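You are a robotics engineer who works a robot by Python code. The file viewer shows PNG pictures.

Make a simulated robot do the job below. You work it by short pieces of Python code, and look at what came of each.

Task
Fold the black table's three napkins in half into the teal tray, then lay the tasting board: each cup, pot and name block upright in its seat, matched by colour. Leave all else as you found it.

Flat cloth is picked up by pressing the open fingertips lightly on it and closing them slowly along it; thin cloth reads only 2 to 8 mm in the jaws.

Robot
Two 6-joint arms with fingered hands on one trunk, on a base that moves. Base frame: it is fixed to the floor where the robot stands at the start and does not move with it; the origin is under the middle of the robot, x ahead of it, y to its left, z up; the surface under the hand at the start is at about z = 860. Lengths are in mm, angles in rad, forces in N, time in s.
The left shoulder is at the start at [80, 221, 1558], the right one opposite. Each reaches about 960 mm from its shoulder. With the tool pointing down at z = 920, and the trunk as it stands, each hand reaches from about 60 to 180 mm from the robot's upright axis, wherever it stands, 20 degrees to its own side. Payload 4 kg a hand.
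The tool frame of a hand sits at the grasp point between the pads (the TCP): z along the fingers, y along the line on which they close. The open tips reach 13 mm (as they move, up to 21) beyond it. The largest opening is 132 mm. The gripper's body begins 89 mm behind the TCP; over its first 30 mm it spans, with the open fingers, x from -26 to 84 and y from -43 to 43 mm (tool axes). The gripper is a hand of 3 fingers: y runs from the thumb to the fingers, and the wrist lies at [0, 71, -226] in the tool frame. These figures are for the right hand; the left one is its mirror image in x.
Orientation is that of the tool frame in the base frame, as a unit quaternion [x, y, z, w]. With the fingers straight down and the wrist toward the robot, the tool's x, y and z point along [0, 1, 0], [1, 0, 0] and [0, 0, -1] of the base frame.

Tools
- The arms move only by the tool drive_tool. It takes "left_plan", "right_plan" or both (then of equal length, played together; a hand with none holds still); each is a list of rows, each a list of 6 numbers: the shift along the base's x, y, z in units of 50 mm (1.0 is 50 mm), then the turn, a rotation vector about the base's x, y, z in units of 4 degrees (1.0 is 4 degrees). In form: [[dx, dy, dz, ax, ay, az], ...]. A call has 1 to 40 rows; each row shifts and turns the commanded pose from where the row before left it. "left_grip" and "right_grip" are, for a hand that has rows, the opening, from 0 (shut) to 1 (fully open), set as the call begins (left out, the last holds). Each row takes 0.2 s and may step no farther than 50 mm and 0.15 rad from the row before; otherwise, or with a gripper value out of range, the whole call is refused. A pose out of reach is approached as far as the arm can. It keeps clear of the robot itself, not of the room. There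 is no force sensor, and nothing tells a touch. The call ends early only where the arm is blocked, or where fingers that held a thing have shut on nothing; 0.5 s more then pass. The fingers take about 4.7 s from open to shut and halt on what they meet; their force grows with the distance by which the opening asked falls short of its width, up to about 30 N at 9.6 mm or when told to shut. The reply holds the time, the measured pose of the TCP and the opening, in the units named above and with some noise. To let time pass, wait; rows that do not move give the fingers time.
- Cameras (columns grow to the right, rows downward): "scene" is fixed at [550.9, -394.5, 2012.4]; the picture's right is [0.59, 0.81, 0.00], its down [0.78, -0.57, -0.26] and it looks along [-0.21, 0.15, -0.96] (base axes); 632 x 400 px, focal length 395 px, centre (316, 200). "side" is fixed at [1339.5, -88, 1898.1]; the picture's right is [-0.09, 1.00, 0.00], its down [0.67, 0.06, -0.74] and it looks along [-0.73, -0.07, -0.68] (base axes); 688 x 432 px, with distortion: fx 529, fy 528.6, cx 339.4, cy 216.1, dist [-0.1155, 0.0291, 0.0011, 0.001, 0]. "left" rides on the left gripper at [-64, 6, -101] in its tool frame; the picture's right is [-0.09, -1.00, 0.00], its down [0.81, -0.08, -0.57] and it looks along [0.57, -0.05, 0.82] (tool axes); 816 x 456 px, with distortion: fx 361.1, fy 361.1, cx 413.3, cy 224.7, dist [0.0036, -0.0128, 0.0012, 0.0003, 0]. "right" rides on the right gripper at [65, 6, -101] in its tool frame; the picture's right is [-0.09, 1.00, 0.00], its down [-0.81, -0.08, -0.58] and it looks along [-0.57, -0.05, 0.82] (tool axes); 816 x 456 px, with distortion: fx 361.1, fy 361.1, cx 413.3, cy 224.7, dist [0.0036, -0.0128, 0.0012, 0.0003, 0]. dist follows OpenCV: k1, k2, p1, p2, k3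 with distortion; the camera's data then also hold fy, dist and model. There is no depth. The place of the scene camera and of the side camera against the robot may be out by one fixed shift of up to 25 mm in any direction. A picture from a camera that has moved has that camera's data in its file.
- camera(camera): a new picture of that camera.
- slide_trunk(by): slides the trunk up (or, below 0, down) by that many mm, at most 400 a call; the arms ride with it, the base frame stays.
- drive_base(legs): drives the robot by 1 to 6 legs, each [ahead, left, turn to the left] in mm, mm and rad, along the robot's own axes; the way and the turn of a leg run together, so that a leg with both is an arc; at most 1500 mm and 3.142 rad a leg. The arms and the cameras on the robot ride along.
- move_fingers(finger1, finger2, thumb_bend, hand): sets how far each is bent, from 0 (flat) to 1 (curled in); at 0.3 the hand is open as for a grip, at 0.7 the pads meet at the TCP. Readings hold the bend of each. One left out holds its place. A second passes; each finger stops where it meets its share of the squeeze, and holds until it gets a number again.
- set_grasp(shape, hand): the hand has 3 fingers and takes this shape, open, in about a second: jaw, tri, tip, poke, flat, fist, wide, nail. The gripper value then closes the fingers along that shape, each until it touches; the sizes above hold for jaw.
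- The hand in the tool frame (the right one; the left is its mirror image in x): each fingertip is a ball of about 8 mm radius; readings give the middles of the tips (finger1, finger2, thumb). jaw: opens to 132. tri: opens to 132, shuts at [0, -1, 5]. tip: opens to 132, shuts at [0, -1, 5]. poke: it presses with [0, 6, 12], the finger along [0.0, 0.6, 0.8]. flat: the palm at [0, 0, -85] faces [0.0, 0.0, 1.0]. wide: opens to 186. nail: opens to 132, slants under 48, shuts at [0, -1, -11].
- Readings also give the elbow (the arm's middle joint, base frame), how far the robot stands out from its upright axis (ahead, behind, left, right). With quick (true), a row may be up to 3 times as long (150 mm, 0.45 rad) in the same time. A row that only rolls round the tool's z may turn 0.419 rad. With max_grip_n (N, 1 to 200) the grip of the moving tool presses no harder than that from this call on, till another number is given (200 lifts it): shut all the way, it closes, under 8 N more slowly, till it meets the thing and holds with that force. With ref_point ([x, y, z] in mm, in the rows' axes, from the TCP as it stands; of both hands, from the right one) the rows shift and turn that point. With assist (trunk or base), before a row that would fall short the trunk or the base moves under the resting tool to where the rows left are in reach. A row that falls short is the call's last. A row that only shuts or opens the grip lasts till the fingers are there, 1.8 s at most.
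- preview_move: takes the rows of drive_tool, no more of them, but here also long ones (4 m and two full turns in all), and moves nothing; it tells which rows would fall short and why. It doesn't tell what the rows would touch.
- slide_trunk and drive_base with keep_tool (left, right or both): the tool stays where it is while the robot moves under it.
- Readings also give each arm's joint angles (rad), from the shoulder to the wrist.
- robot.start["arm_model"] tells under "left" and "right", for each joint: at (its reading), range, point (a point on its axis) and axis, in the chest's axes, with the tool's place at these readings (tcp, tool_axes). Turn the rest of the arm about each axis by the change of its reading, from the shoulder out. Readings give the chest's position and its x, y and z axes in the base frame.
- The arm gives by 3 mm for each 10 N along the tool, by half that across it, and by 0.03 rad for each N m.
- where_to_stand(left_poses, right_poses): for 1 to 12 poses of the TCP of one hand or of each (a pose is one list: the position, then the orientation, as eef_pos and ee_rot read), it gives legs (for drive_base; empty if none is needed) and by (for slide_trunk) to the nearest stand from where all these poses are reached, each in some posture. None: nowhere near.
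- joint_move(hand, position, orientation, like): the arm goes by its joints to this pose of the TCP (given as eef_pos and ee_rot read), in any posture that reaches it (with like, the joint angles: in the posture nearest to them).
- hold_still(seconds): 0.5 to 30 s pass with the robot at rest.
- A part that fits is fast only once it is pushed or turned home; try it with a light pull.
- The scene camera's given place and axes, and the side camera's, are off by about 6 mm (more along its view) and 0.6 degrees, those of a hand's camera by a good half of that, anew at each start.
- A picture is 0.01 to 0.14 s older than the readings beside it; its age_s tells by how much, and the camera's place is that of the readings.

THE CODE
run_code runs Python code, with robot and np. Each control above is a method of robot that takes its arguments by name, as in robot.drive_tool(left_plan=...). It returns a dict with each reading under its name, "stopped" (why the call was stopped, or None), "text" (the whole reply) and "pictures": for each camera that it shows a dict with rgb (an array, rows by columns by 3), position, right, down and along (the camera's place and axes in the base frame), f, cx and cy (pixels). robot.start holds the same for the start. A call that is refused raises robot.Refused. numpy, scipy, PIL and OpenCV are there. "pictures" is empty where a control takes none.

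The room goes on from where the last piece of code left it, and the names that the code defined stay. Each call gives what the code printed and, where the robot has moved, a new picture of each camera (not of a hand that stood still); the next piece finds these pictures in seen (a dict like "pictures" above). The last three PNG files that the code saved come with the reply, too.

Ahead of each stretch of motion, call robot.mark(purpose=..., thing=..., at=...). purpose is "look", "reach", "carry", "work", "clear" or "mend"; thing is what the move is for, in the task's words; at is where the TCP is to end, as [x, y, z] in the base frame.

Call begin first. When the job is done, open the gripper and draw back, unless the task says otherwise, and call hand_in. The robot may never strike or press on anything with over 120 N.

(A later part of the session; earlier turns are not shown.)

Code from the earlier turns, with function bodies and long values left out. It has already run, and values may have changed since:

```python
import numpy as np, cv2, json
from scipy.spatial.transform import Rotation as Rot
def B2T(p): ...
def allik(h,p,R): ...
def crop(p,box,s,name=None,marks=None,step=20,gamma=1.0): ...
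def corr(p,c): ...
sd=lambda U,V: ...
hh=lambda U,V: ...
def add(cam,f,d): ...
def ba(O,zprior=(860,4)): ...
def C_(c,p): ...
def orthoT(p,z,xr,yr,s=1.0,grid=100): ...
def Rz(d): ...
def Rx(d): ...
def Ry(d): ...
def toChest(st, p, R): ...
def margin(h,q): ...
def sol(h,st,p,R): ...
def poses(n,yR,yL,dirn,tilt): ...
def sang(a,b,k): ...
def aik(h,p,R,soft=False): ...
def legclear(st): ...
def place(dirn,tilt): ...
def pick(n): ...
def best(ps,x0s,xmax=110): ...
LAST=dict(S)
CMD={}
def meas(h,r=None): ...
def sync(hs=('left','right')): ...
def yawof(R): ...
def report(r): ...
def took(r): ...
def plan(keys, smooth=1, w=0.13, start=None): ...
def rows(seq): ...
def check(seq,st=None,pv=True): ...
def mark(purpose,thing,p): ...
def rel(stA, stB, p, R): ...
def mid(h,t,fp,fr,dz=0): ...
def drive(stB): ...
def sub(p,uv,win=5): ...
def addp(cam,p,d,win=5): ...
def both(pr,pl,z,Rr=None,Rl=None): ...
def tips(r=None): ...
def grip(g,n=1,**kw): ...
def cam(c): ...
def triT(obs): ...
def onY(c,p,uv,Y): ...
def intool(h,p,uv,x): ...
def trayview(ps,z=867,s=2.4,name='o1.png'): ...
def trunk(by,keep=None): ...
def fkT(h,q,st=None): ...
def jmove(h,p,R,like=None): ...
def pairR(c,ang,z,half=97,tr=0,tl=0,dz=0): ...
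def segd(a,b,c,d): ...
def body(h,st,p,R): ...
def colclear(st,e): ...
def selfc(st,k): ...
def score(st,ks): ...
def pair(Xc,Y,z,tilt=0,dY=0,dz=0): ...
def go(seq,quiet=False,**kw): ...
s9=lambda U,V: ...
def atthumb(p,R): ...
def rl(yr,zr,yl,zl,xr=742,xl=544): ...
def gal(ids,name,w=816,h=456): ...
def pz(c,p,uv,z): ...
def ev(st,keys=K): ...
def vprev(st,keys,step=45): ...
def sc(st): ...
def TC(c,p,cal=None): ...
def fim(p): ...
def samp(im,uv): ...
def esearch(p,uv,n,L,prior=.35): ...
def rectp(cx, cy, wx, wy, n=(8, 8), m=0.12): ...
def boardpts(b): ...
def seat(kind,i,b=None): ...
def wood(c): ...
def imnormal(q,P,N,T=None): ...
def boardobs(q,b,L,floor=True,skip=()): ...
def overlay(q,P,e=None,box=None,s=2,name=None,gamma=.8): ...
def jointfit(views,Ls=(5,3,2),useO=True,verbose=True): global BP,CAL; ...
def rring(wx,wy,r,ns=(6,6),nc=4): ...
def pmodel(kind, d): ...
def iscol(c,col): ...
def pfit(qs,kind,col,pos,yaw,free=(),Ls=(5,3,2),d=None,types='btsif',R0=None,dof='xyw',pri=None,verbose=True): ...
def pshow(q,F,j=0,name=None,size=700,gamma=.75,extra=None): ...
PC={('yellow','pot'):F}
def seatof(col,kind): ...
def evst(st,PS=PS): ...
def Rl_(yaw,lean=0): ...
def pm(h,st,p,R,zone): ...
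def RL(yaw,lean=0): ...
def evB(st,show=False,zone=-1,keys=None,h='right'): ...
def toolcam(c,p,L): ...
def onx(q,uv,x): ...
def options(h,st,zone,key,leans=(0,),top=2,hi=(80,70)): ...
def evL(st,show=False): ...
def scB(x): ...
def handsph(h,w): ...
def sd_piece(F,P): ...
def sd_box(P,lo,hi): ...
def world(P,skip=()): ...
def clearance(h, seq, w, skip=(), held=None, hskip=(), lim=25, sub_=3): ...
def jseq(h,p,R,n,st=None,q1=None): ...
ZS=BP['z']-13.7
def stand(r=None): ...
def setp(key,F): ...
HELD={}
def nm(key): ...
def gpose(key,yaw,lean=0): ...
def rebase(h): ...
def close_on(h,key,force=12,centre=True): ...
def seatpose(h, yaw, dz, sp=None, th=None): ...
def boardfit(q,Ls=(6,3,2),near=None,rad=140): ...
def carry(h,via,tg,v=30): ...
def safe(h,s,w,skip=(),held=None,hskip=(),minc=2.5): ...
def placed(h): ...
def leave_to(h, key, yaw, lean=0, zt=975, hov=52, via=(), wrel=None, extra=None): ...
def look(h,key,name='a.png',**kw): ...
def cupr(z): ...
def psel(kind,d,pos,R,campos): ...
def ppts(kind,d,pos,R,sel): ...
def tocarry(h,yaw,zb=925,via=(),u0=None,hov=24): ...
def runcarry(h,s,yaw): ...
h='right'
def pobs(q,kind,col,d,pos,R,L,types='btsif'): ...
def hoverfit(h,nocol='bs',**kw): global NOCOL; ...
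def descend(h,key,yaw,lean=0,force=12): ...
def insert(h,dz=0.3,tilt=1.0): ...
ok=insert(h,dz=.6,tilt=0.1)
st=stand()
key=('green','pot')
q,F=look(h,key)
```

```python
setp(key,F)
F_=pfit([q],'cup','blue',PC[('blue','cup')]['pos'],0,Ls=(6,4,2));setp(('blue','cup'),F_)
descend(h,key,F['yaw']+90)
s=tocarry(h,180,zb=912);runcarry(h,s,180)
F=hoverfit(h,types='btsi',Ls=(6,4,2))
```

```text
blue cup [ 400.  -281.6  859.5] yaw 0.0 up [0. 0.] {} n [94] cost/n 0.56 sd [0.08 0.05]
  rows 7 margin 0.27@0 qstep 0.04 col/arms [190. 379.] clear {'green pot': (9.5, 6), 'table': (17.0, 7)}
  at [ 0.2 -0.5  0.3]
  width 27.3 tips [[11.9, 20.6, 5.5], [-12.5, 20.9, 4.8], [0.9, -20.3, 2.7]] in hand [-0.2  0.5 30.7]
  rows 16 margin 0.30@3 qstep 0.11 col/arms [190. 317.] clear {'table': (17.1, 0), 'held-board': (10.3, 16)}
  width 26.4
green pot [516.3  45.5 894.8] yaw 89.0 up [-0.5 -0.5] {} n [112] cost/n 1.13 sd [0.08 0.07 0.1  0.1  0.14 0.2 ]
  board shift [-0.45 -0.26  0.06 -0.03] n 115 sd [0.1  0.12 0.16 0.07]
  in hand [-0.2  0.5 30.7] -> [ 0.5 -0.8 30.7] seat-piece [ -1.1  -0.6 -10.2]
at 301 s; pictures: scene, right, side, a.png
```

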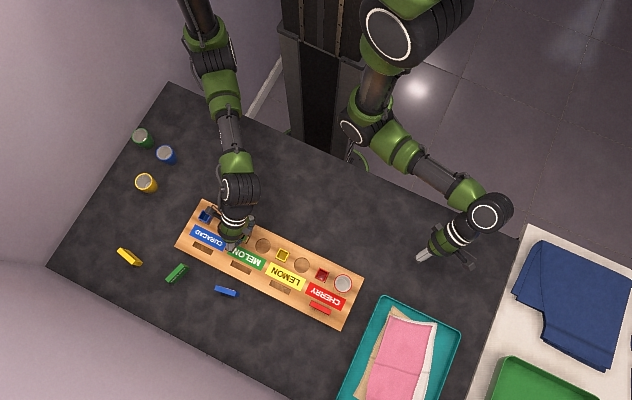

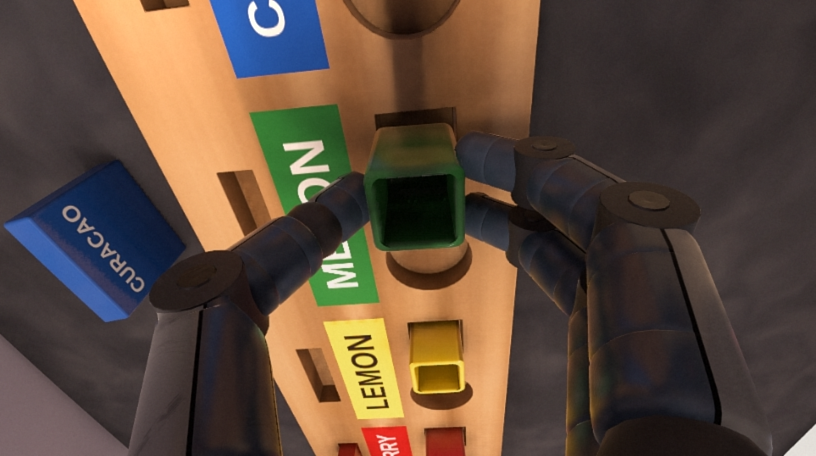

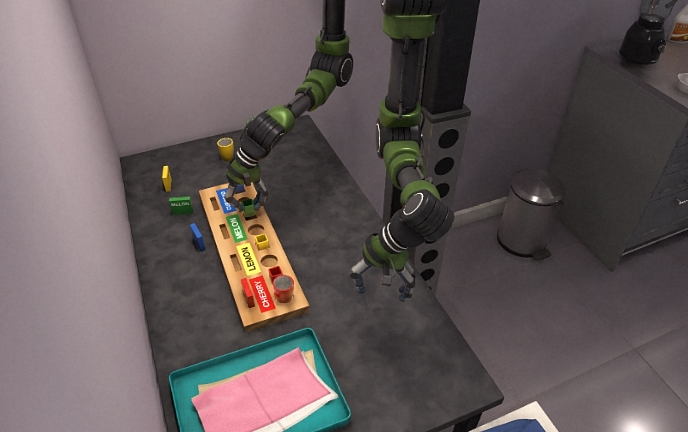

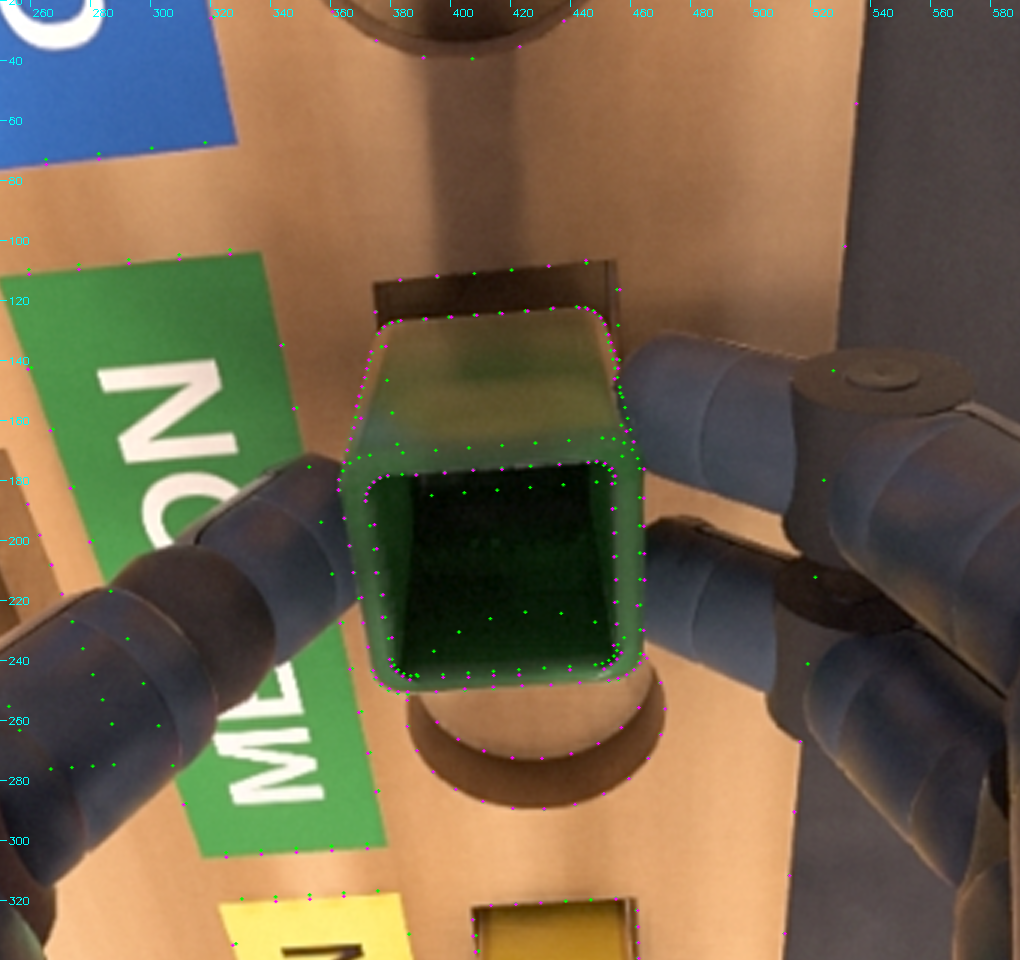

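```python
ok=insert(h);print(ok)
if ok:
    key=('blue','block');g=leave_to(h,key,PC[key]['yaw']+180,zt=952,hov=48)
    q,F=look(h,key,Ls=(6,4,2))
```

```text
rows 9 margin 0.63@3 qstep 0.02 col/arms [189. 321.] clear {'board': (3.7, 9)}
  off target [-0.2 -0.6  0.1] width 26.7
green pot [514.5  44.2 870.9] yaw 90.3 up [1.  0.1] {} n [78] cost/n 1.02 sd [0.24 0.3  0.2  0.3  0.37 0.22]
  from seat [-0.7 -0.7  0.1]
True
  rows 13 margin 0.29@13 qstep 0.11 col/arms [189. 322.] clear {'blue block': (24.9, 10), 'board': (3.7, 0)}
  leaving {'green pot': (5.2, 0)}
blue block [671.2  75.5 859.5] yaw 9.3 up [0. 0.] {} n [80] cost/n 0.72 sd [0.04 0.09 0.09]
  moved estimate by [-0.3 -0.9  0. ]
at 307 s; pictures: scene, right, side, a.png
```

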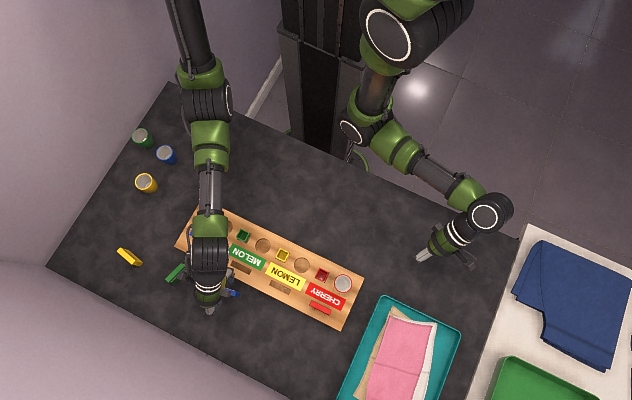

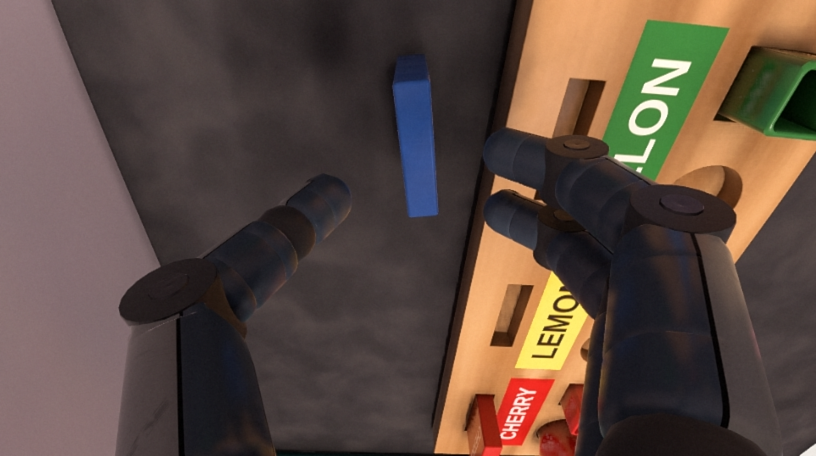

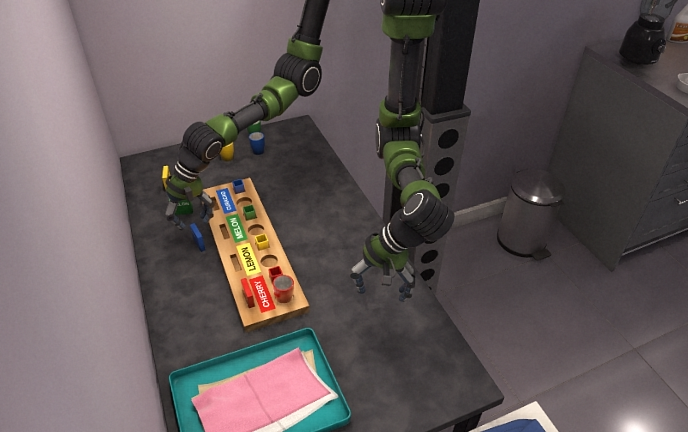

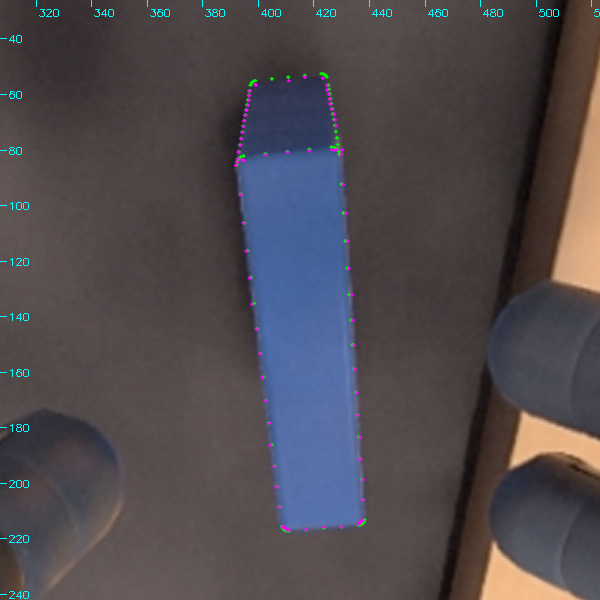

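```python
setp(key,F);descend(h,key,F['yaw']+180)
s=tocarry(h,180,zb=908);runcarry(h,s,180)
F=hoverfit(h,types='btsf',Ls=(7,4,2))
```

```text
rows 7 margin 0.29@0 qstep 0.04 col/arms [188. 359.] clear {'blue block': (11.4, 4), 'board': (8.2, 7)}
  at [-0.2  0.2  0.8]
  width 9.9 tips [[11.7, 13.9, 4.9], [-12.7, 13.5, 4.7], [0.8, -11.9, 4.2]] in hand [ 0.2 -0.5 42.5]
  rows 11 margin 0.25@5 qstep 0.09 col/arms [188. 359.] clear {'board': (17.9, 0), 'held-board': (10.3, 11)}
  width 9.6
blue block [598.9 -46.6 894.9] yaw -1.5 up [-3.3 -0.8] {} n [72] cost/n 0.93 sd [0.1  0.08 0.11 0.27 0.12 0.09]
  board shift [-0.18 -0.43 -0.42 -0.01] n 71 sd [0.12 0.16 0.25 0.07]
  in hand [ 0.2 -0.5 42.5] -> [ 0.4 -1.2 42.5] seat-piece [ -1.7   0.1 -10.8]
at 313 s; pictures: scene, right, side, a.png
```

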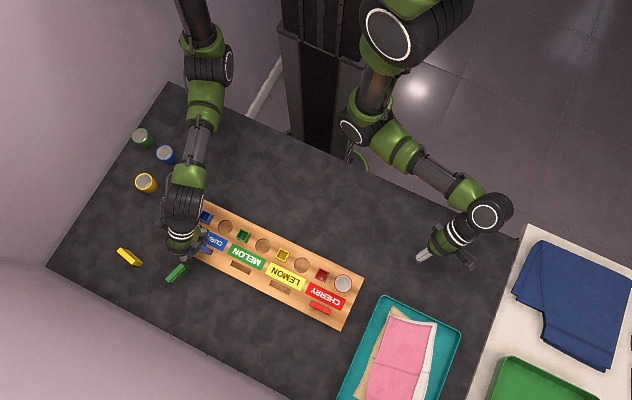

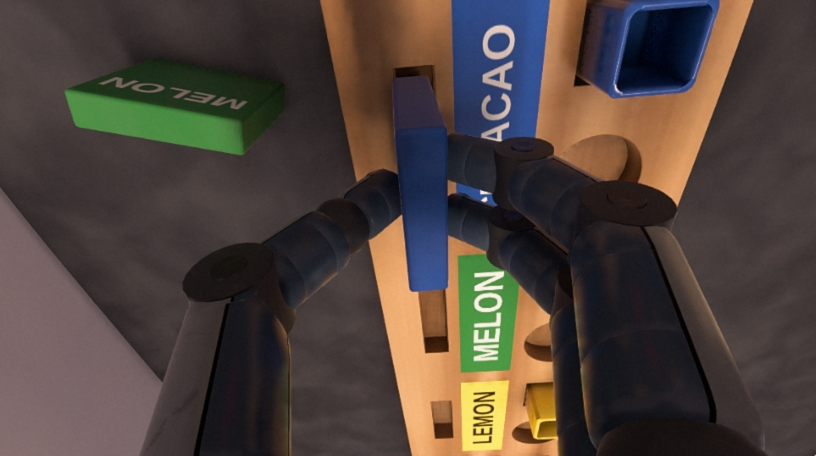

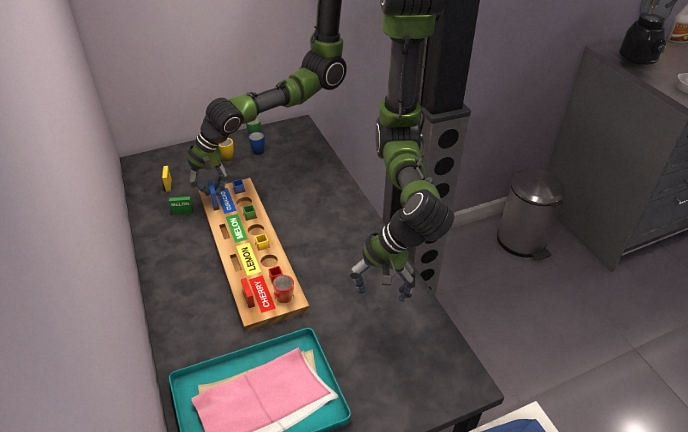

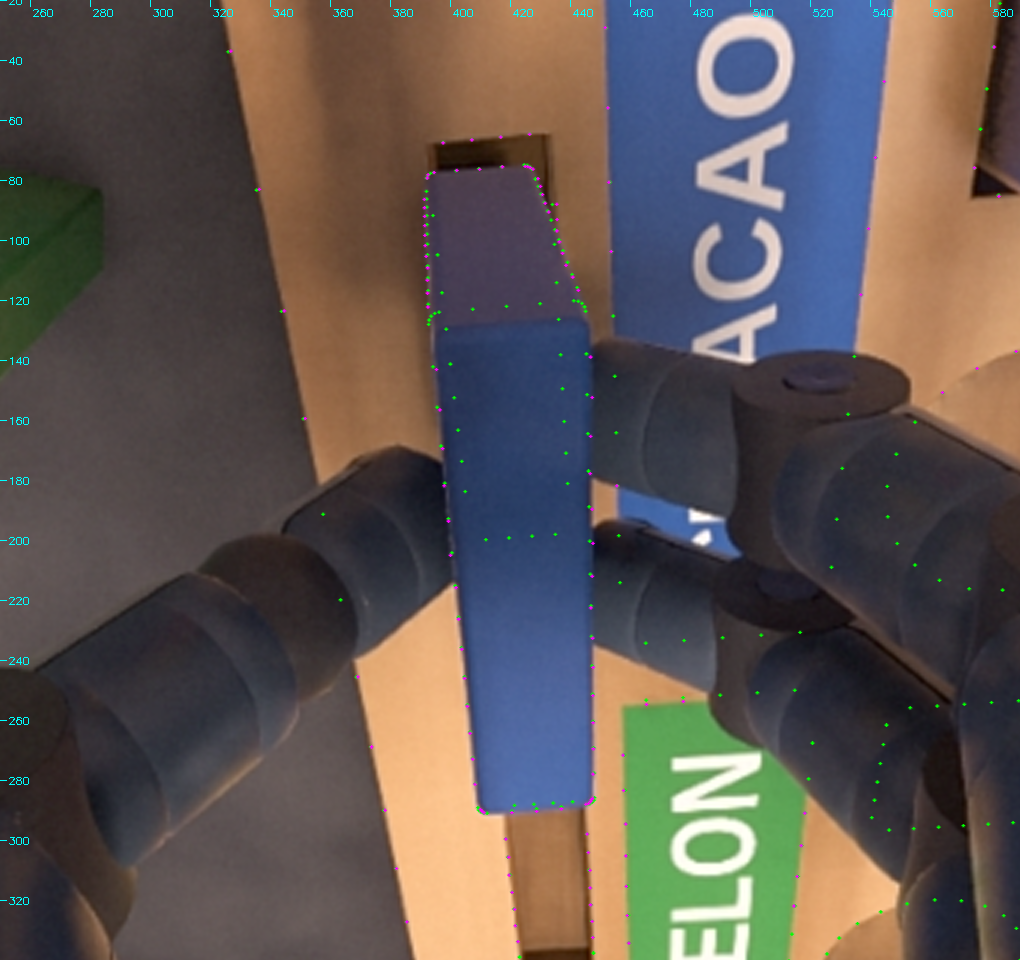

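```python
ok=insert(h,dz=.4,tilt=.8);print(ok)
st=stand()
for ln in(10,15,20):print(ln,[round(float(pm('right',st,[690.6,-72.6,z],RL(73.6,ln),-1)),2) for z in(901,950,965)],[round(float(pm('right',st,[597.8,78.9,z],RL(180,ln),-1)),2) for z in(913,950,965)])
if ok:
    key=('green','block');g=leave_to(h,key,PC[key]['yaw']+180,lean=18,zt=958,hov=48)
    q,F=look(h,key,Ls=(6,4,2))
```

```text
rows 9 margin 0.23@4 qstep 0.02 col/arms [189. 386.] clear {'board': (15.9, 9)}
  off target [-0.3  0.2  0.4] width 10.2
blue block [597.1 -47.8 872.6] yaw -0.7 up [-0.3  2. ] {} n [46] cost/n 0.58 sd [0.62 0.45 0.33 0.34 0.66 0.1 ]
  from seat [-0.2 -1.3  1.8]
True
10 [0.35, 0.23, 0.19] [0.56, 0.52, 0.51]
15 [0.39, 0.25, 0.22] [0.52, 0.49, 0.49]
20 [0.41, 0.28, 0.25] [0.46, 0.45, 0.45]
  rows 23 margin 0.22@5 qstep 0.15 col/arms [189. 376.] clear {'blue pot': (23.0, 0), 'board': (15.3, 0)}
  leaving {'blue block': (4.9, 0)}
green block [689.4 -72.4 859.5] yaw -106.6 up [0. 0.] {} n [66] cost/n 0.87 sd [0.1  0.05 0.1 ]
  moved estimate by [-1.2  0.1  0. ]
at 322 s; pictures: scene, right, side, a.png
```

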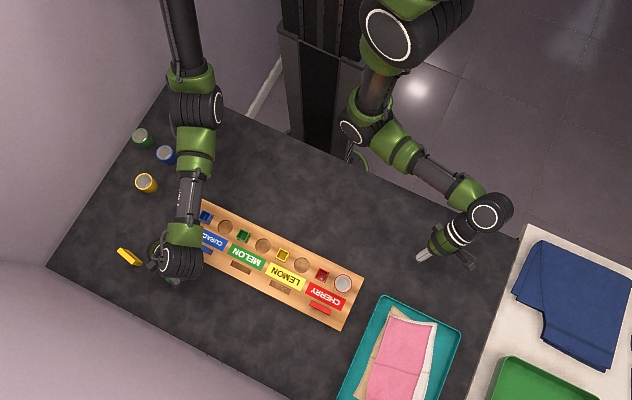

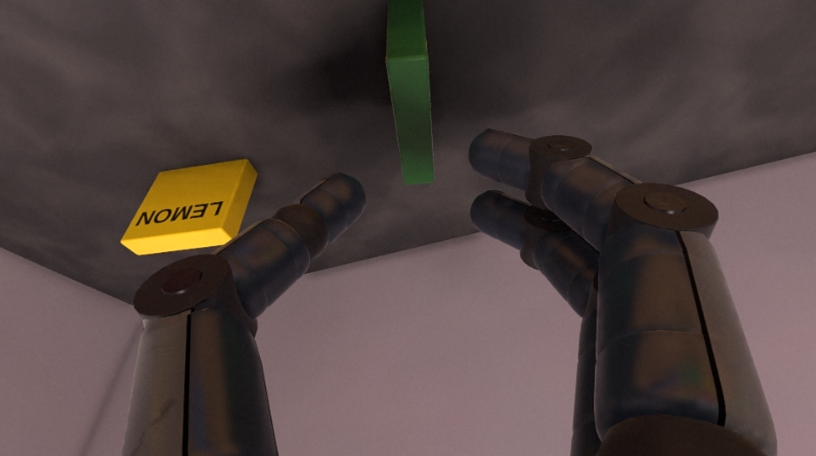

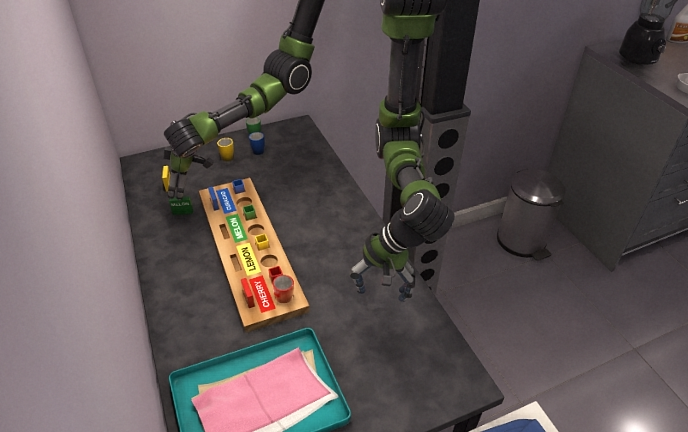

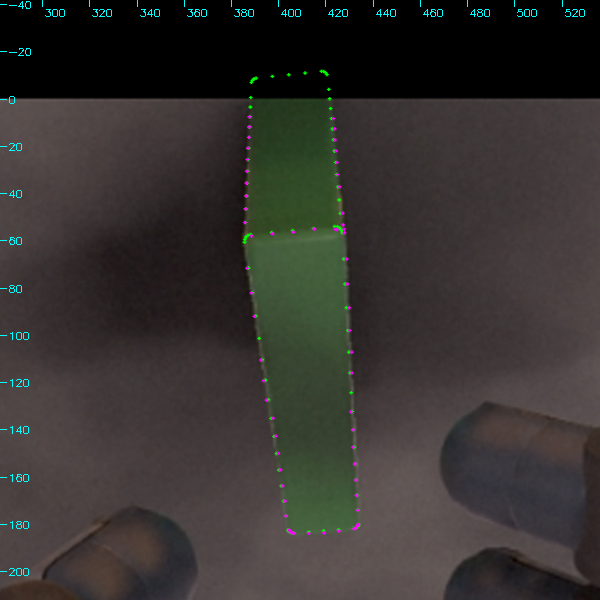

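```python
setp(key,F)
k=('yellow','block');F_=pfit([q],k[1],k[0],PC[k]['pos'],PC[k]['yaw'],Ls=(8,5,3,2));setp(k,F_)
descend(h,key,F['yaw']+180,13)
s=tocarry(h,180,zb=915,u0=[0,1,0],via=[(668,25,.55)]);runcarry(h,s,180)
F=hoverfit(h,types='btsf',Ls=(7,4,2))
```

```text
yellow block [ 710.1 -219.4  859.5] yaw -12.7 up [0. 0.] {} n [98] cost/n 0.38 sd [0.05 0.07 0.13]
  rows 7 margin 0.27@0 qstep 0.06 col/arms [188. 383.] clear {'green block': (10.5, 4)}
  at [-0.2  0.9 -0.2]
  width 11.4 tips [[11.6, 11.4, 4.2], [-11.2, 11.7, 5.0], [0.4, -15.8, 3.2]] in hand [ 9.4 -0.6 40.3]
  rows 22 margin 0.28@4 qstep 0.13 col/arms [188. 356.] clear {'held-board': (10.3, 22)}
  width 11.4
green block [600.   79.5 895. ] yaw -2.3 up [-1.3  0.8] {} n [77] cost/n 0.88 sd [0.09 0.12 0.1  0.21 0.1  0.1 ]
  board shift [-0.18 -0.18 -0.26 -0.03] n 68 sd [0.14 0.17 0.24 0.09]
  in hand [ 9.4 -0.6 40.3] -> [ 9.5 -3.  40.3] seat-piece [ -2.4  -0.8 -10.8]
at 330 s; pictures: scene, right, side, a.png
```

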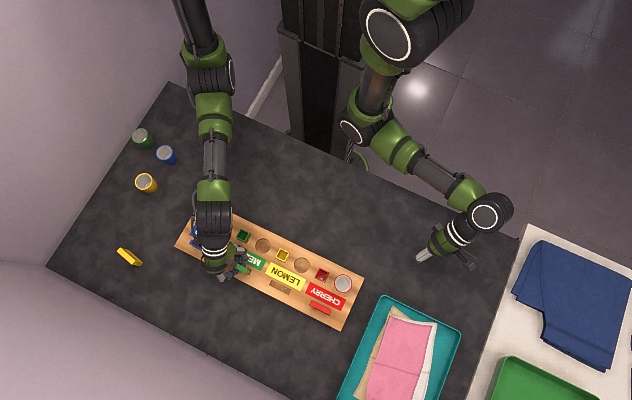

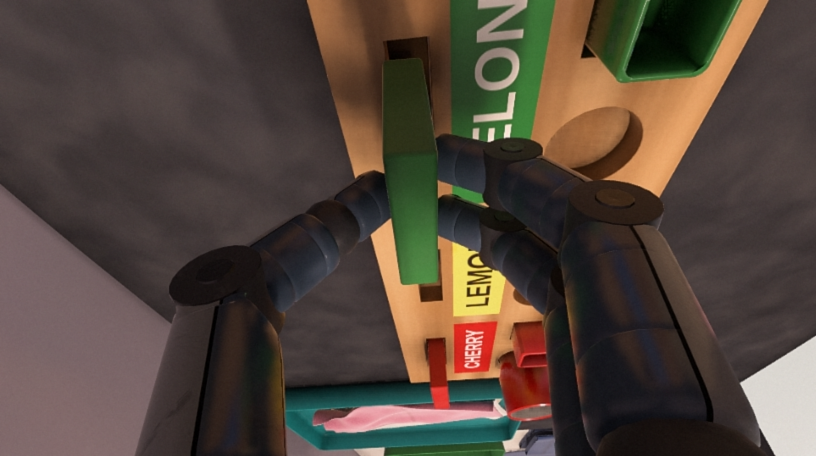

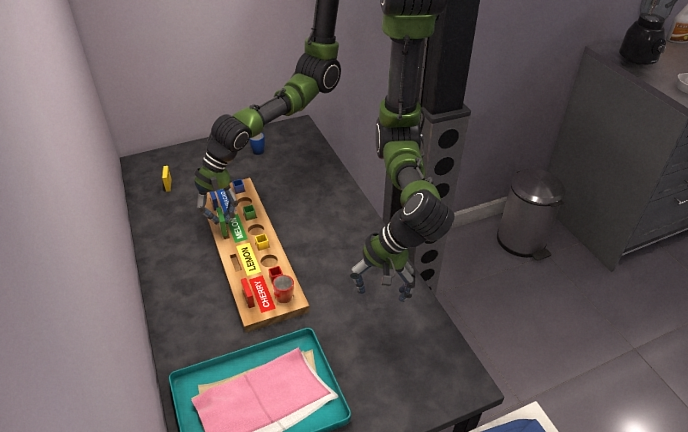

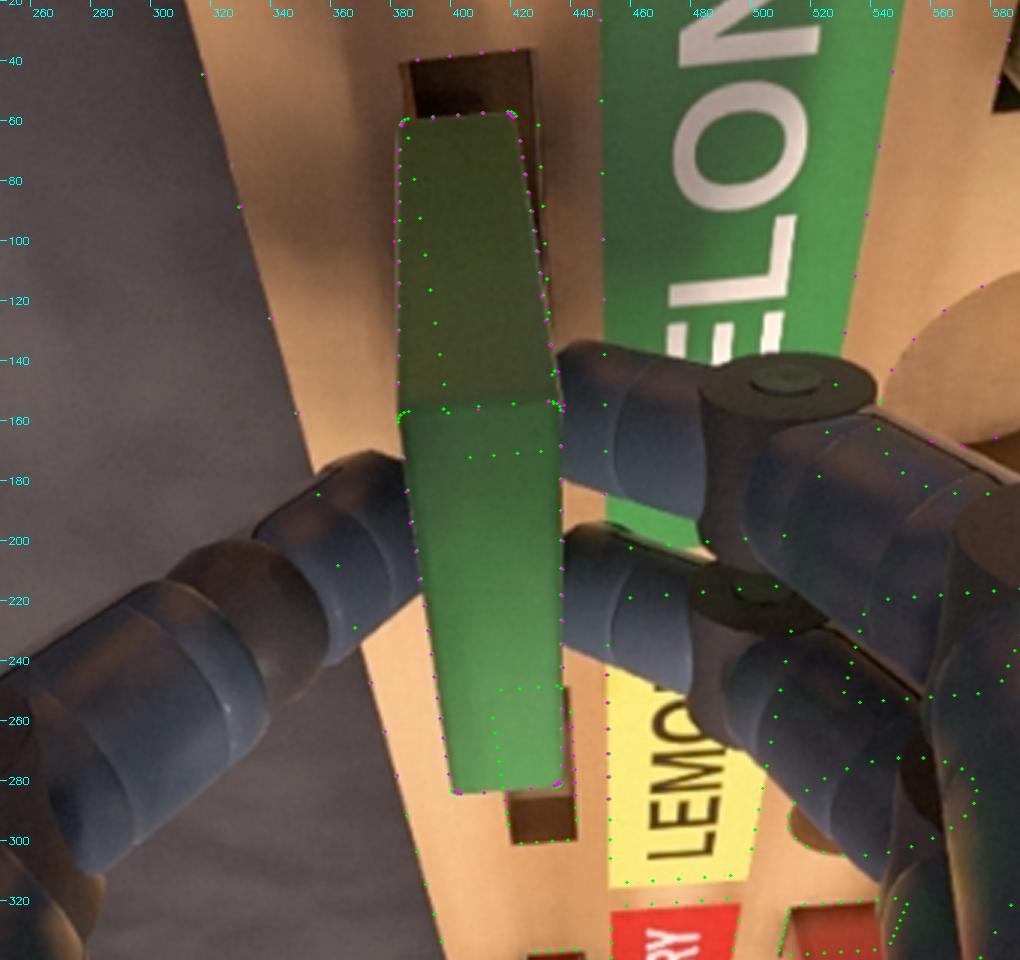

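```python
ok=insert(h,dz=.3,tilt=.8);print(ok)
st=stand();k=('yellow','block');p=PC[k]['pos']
for ln in(-15,-10,-5,0,5,10):
    print(ln,[round(float(pm('right',st,[p[0],p[1],z],RL(167.3,ln),-1)),2) for z in(901,950,975)],[round(float(pm('right',st,[598.2,203.9,z],RL(180,ln),-1)),2) for z in(913,950,975)],sol('right',st,[p[0],p[1],901],RL(167.3,ln)))
```

```text
rows 9 margin 0.45@4 qstep 0.03 col/arms [188. 357.] clear {'board': (12.2, 9)}
  off target [-0.4 -0.3  0.5] width 11.4
green block [597.6  76.6 872.2] yaw -0.3 up [-0.7  1.3] {} n [48] cost/n 0.39 sd [0.55 0.42 0.25 0.26 0.59 0.08]
  from seat [-0.  -2.2  1.4]
True
-15 [0.29, 0.19, 0.15] [0.15, 0.4, 0.51] [-0.09  0.35  1.06 -0.52 -0.82 -2.71]
-10 [0.23, 0.15, 0.12] [0.33, 0.52, 0.62] [-0.05  0.33  1.1  -0.4  -0.8  -2.78]
-5 [0.16, 0.11, 0.09] [0.45, 0.62, 0.71] [-0.01  0.31  1.13 -0.28 -0.78 -2.84]
0 [0.09, 0.06, 0.05] [0.54, 0.7, 0.77] [ 0.03  0.3   1.15 -0.15 -0.76 -2.91]
5 [0.02, 0.02, 0.02] [0.62, 0.76, 0.77] [ 0.07  0.29  1.16 -0.02 -0.75 -2.98]
10 [-0.06, -0.03, -0.02] [0.61, 0.72, 0.77] [ 0.11  0.29  1.16  0.12 -0.73 -3.06]
at 332 s; pictures: scene, right, side
```

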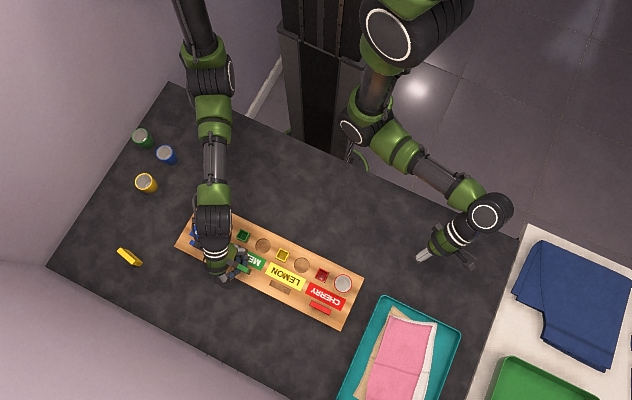

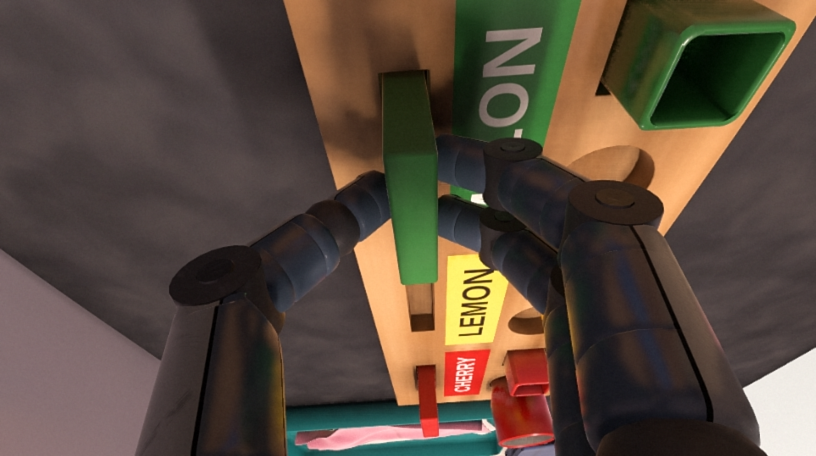

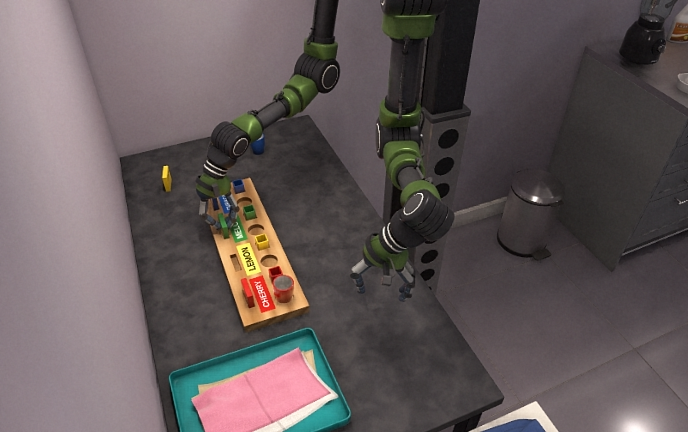

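```python
key=('yellow','block');g=leave_to(h,key,PC[key]['yaw']+180,lean=-7,zt=960,hov=48)
q,F=look(h,key,Ls=(6,4,2))
```

```text
rows 17 margin 0.13@17 qstep 0.06 col/arms [188. 361.] clear {'blue block': (20.7, 9), 'green pot': (18.0, 2), 'board': (12.5, 0)}
  leaving {'green block': (4.5, 0)}
yellow block [ 709.2 -219.2  859.5] yaw -12.1 up [0. 0.] {} n [88] cost/n 0.55 sd [0.04 0.06 0.09]
  moved estimate by [-0.8  0.2  0. ]
at 337 s; pictures: scene, right, side, a.png
```

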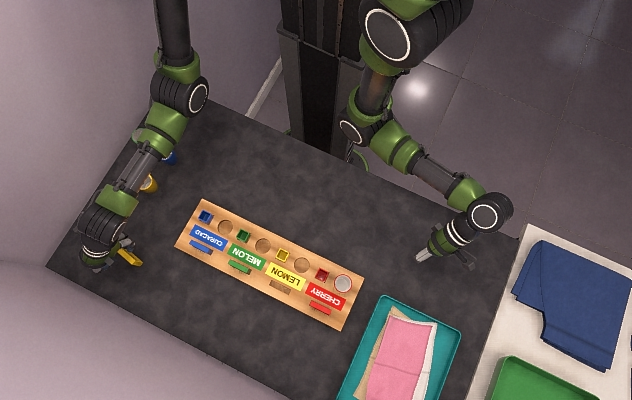

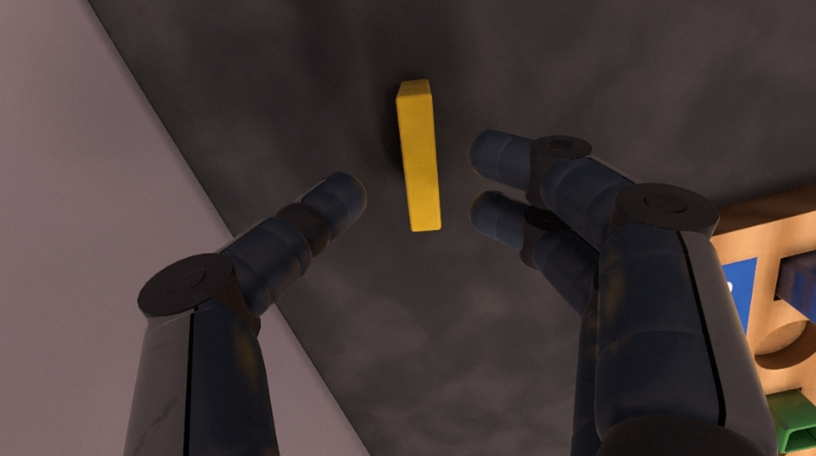

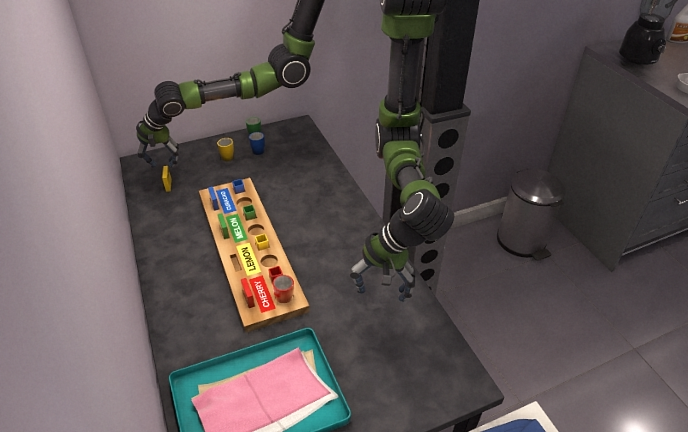

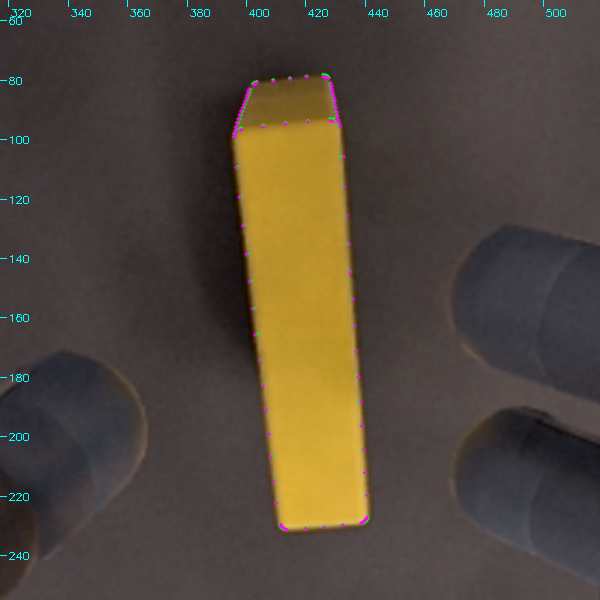

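```python
setp(key,F);descend(h,key,F['yaw']+180,-7)
s=tocarry(h,180,zb=922,via=[(660,20,.5),(642,150,.85)]);runcarry(h,s,180)
F=hoverfit(h,types='btsf',Ls=(7,4,2))
```

```text
rows 7 margin 0.12@0 qstep 0.04 col/arms [189. 430.] clear {'yellow block': (10.5, 7)}
  at [ 0.3 -0.1  0.2]
  width 8.7 tips [[12.4, 15.3, 6.2], [-12.1, 14.6, 5.7], [-0.5, -11.2, 3.8]] in hand [-5.4  0.7 41.7]
  rows 21 margin 0.13@4 qstep 0.07 col/arms [189. 273.] clear {'held-board': (10.3, 21)}
  width 9.3
yellow block [598.8 203.9 895.1] yaw -0.1 up [-2.8  0.1] {} n [82] cost/n 0.81 sd [0.08 0.07 0.11 0.14 0.1  0.07]
  board shift [-0.11 -0.52 -0.29 -0.  ] n 71 sd [0.12 0.13 0.24 0.07]
  in hand [-5.4  0.7 41.7] -> [-4.7 -0.5 41.4] seat-piece [ -0.8  -0.5 -10.9]
at 345 s; pictures: scene, right, side, a.png
```

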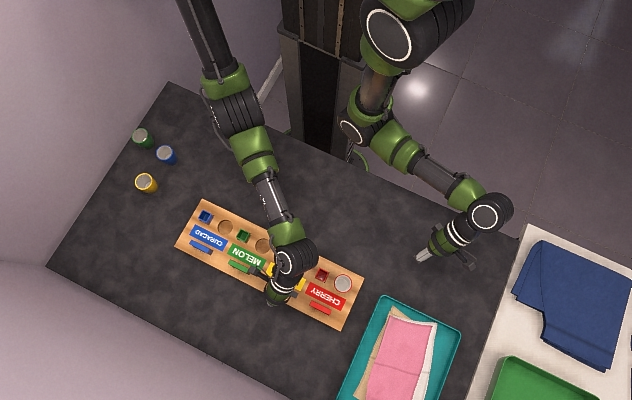

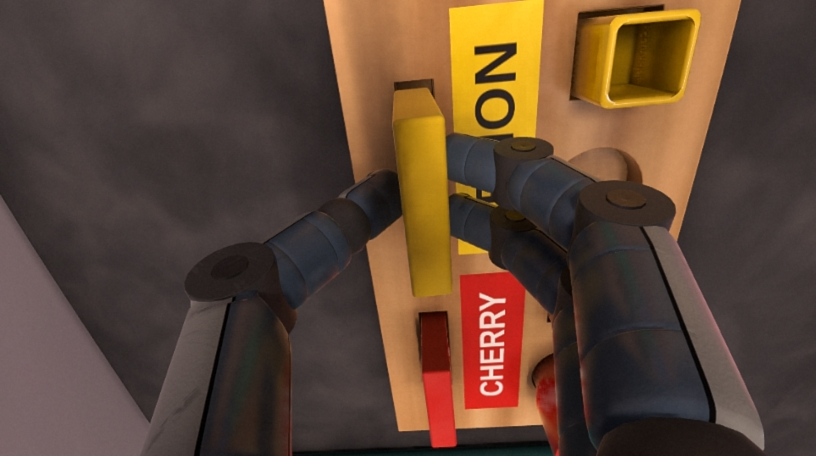

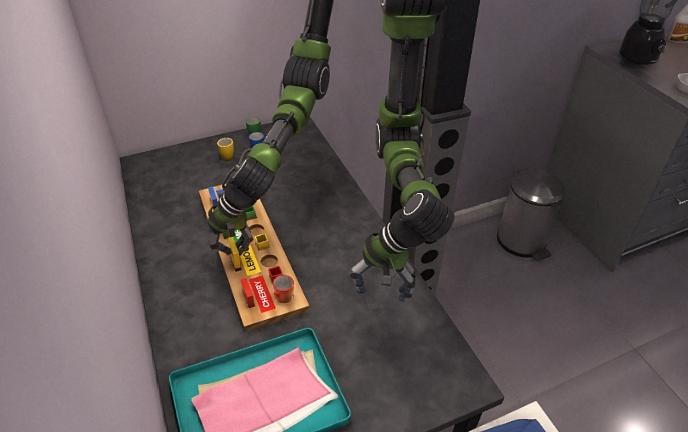

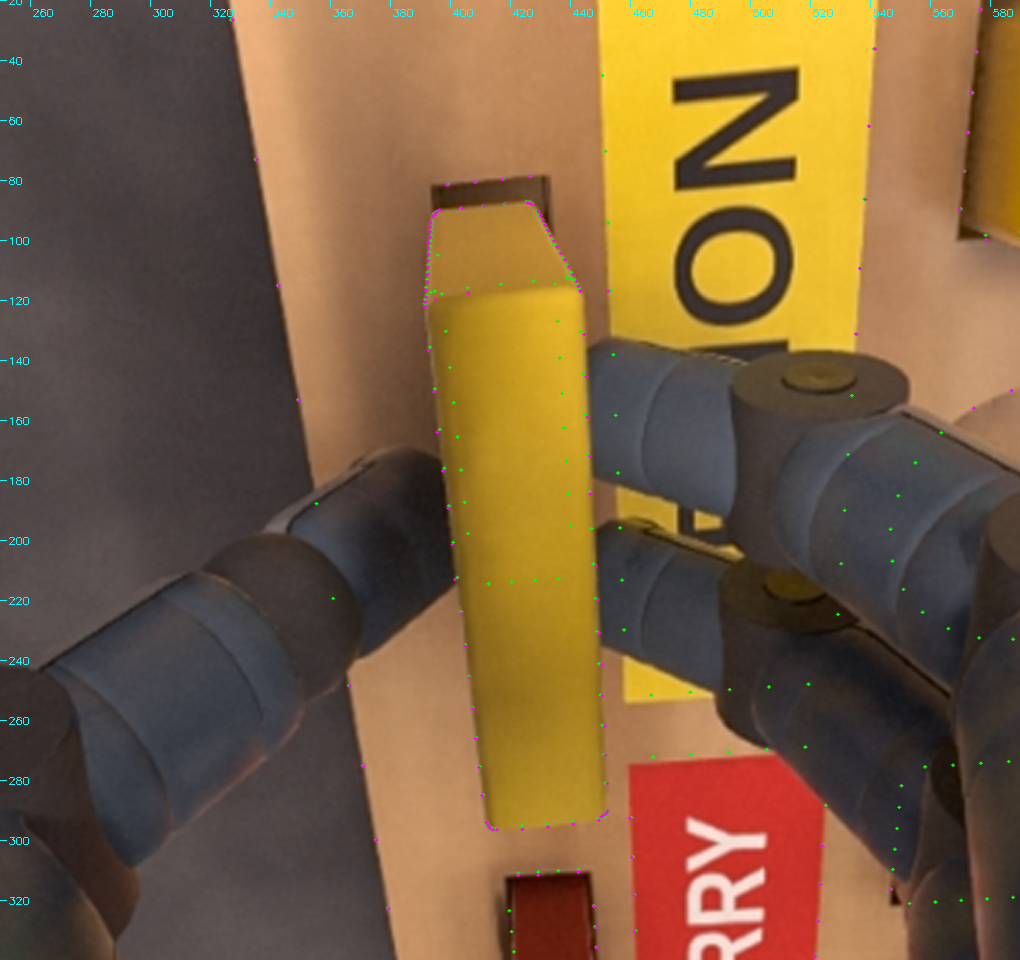

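```python
ok=insert(h,dz=.4,tilt=.8);print(ok)
if ok:
    key=('yellow','cup');g=leave_to(h,key,132,zt=968,hov=52)
    q,F=look(h,key,Ls=(7,4,2))
```

```text
rows 9 margin 0.36@9 qstep 0.03 col/arms [188. 273.] clear {'board': (13.9, 9)}
  off target [0.6 0.4 0.3] width 8.7
yellow block [598.1 203.5 871.6] yaw -1.0 up [1.4 0.6] {} n [72] cost/n 0.43 sd [0.09 0.22 0.15 0.27 0.11 0.07]
  from seat [0.  0.1 0.8]
True
  rows 21 margin 0.37@0 qstep 0.13 col/arms [180. 277.] clear {'yellow pot': (11.3, 2), 'board': (15.1, 0)}
  leaving {'yellow block': (3.9, 0)}
yellow cup [ 502.9 -288.2  859.5] yaw 0.0 up [0. 0.] {} n [121] cost/n 0.24 sd [0.03 0.03]
  moved estimate by [-2.3  0.6  0. ]
at 354 s; pictures: scene, right, side, a.png
```

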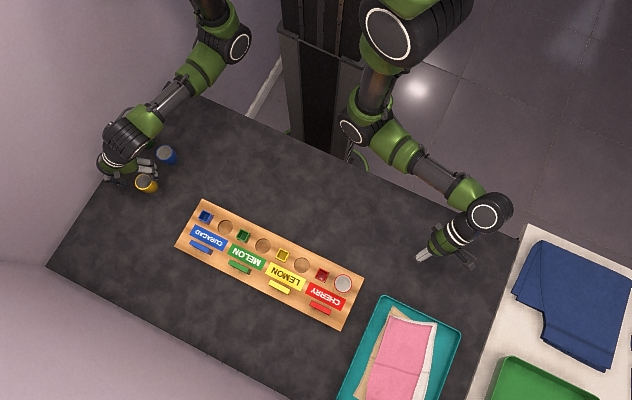

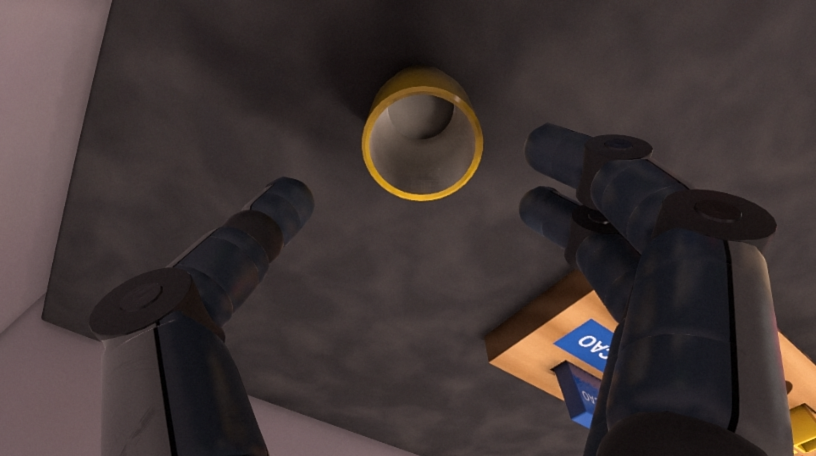

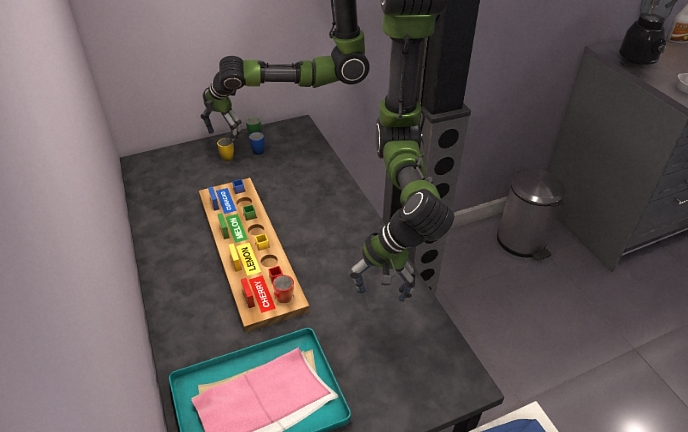

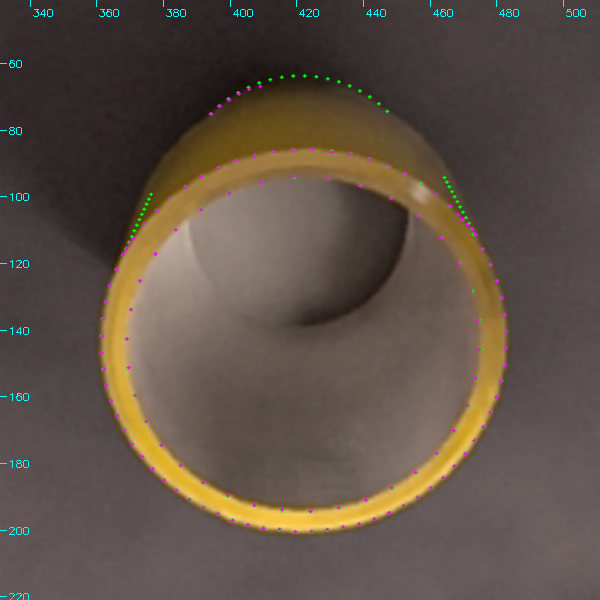

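```python
setp(key,F);descend(h,key,132)
s=tocarry(h,180,zb=934);runcarry(h,s,180)
F=hoverfit(h,nocol='b',types='btif',Ls=(7,4,2))
```

```text
rows 7 margin 0.57@0 qstep 0.03 col/arms [179. 404.] clear {'yellow cup': (10.9, 4)}
  at [-0.5 -0.1 -0.3]
  width 42.3 tips [[11.7, 28.9, 4.2], [-12.2, 28.8, 5.3], [0.9, -30.1, 3.6]] in hand [-0.3 -0.5 46.8]
  rows 22 margin 0.57@7 qstep 0.12 col/arms [176. 234.] clear {'held-yellow pot': (12.9, 18), 'held-blue pot': (21.1, 11), 'held-green pot': (19.1, 14), 'held-board': (10.3, 22)}
  width 42.0
yellow cup [516.6 231.7 894. ] yaw 47.8 up [-1.3 -0.7] {} n [116] cost/n 0.38 sd [0.09 0.05 0.06 0.05 0.09]
  board shift [-0.12 -0.3   0.03 -0.06] n 50 sd [0.14 0.18 0.3  0.1 ]
  in hand [-0.3 -0.5 46.8] -> [-0.3 -0.4 47.1] seat-piece [-0.5 -0.9 -9.5]
at 363 s; pictures: scene, right, side, a.png
```

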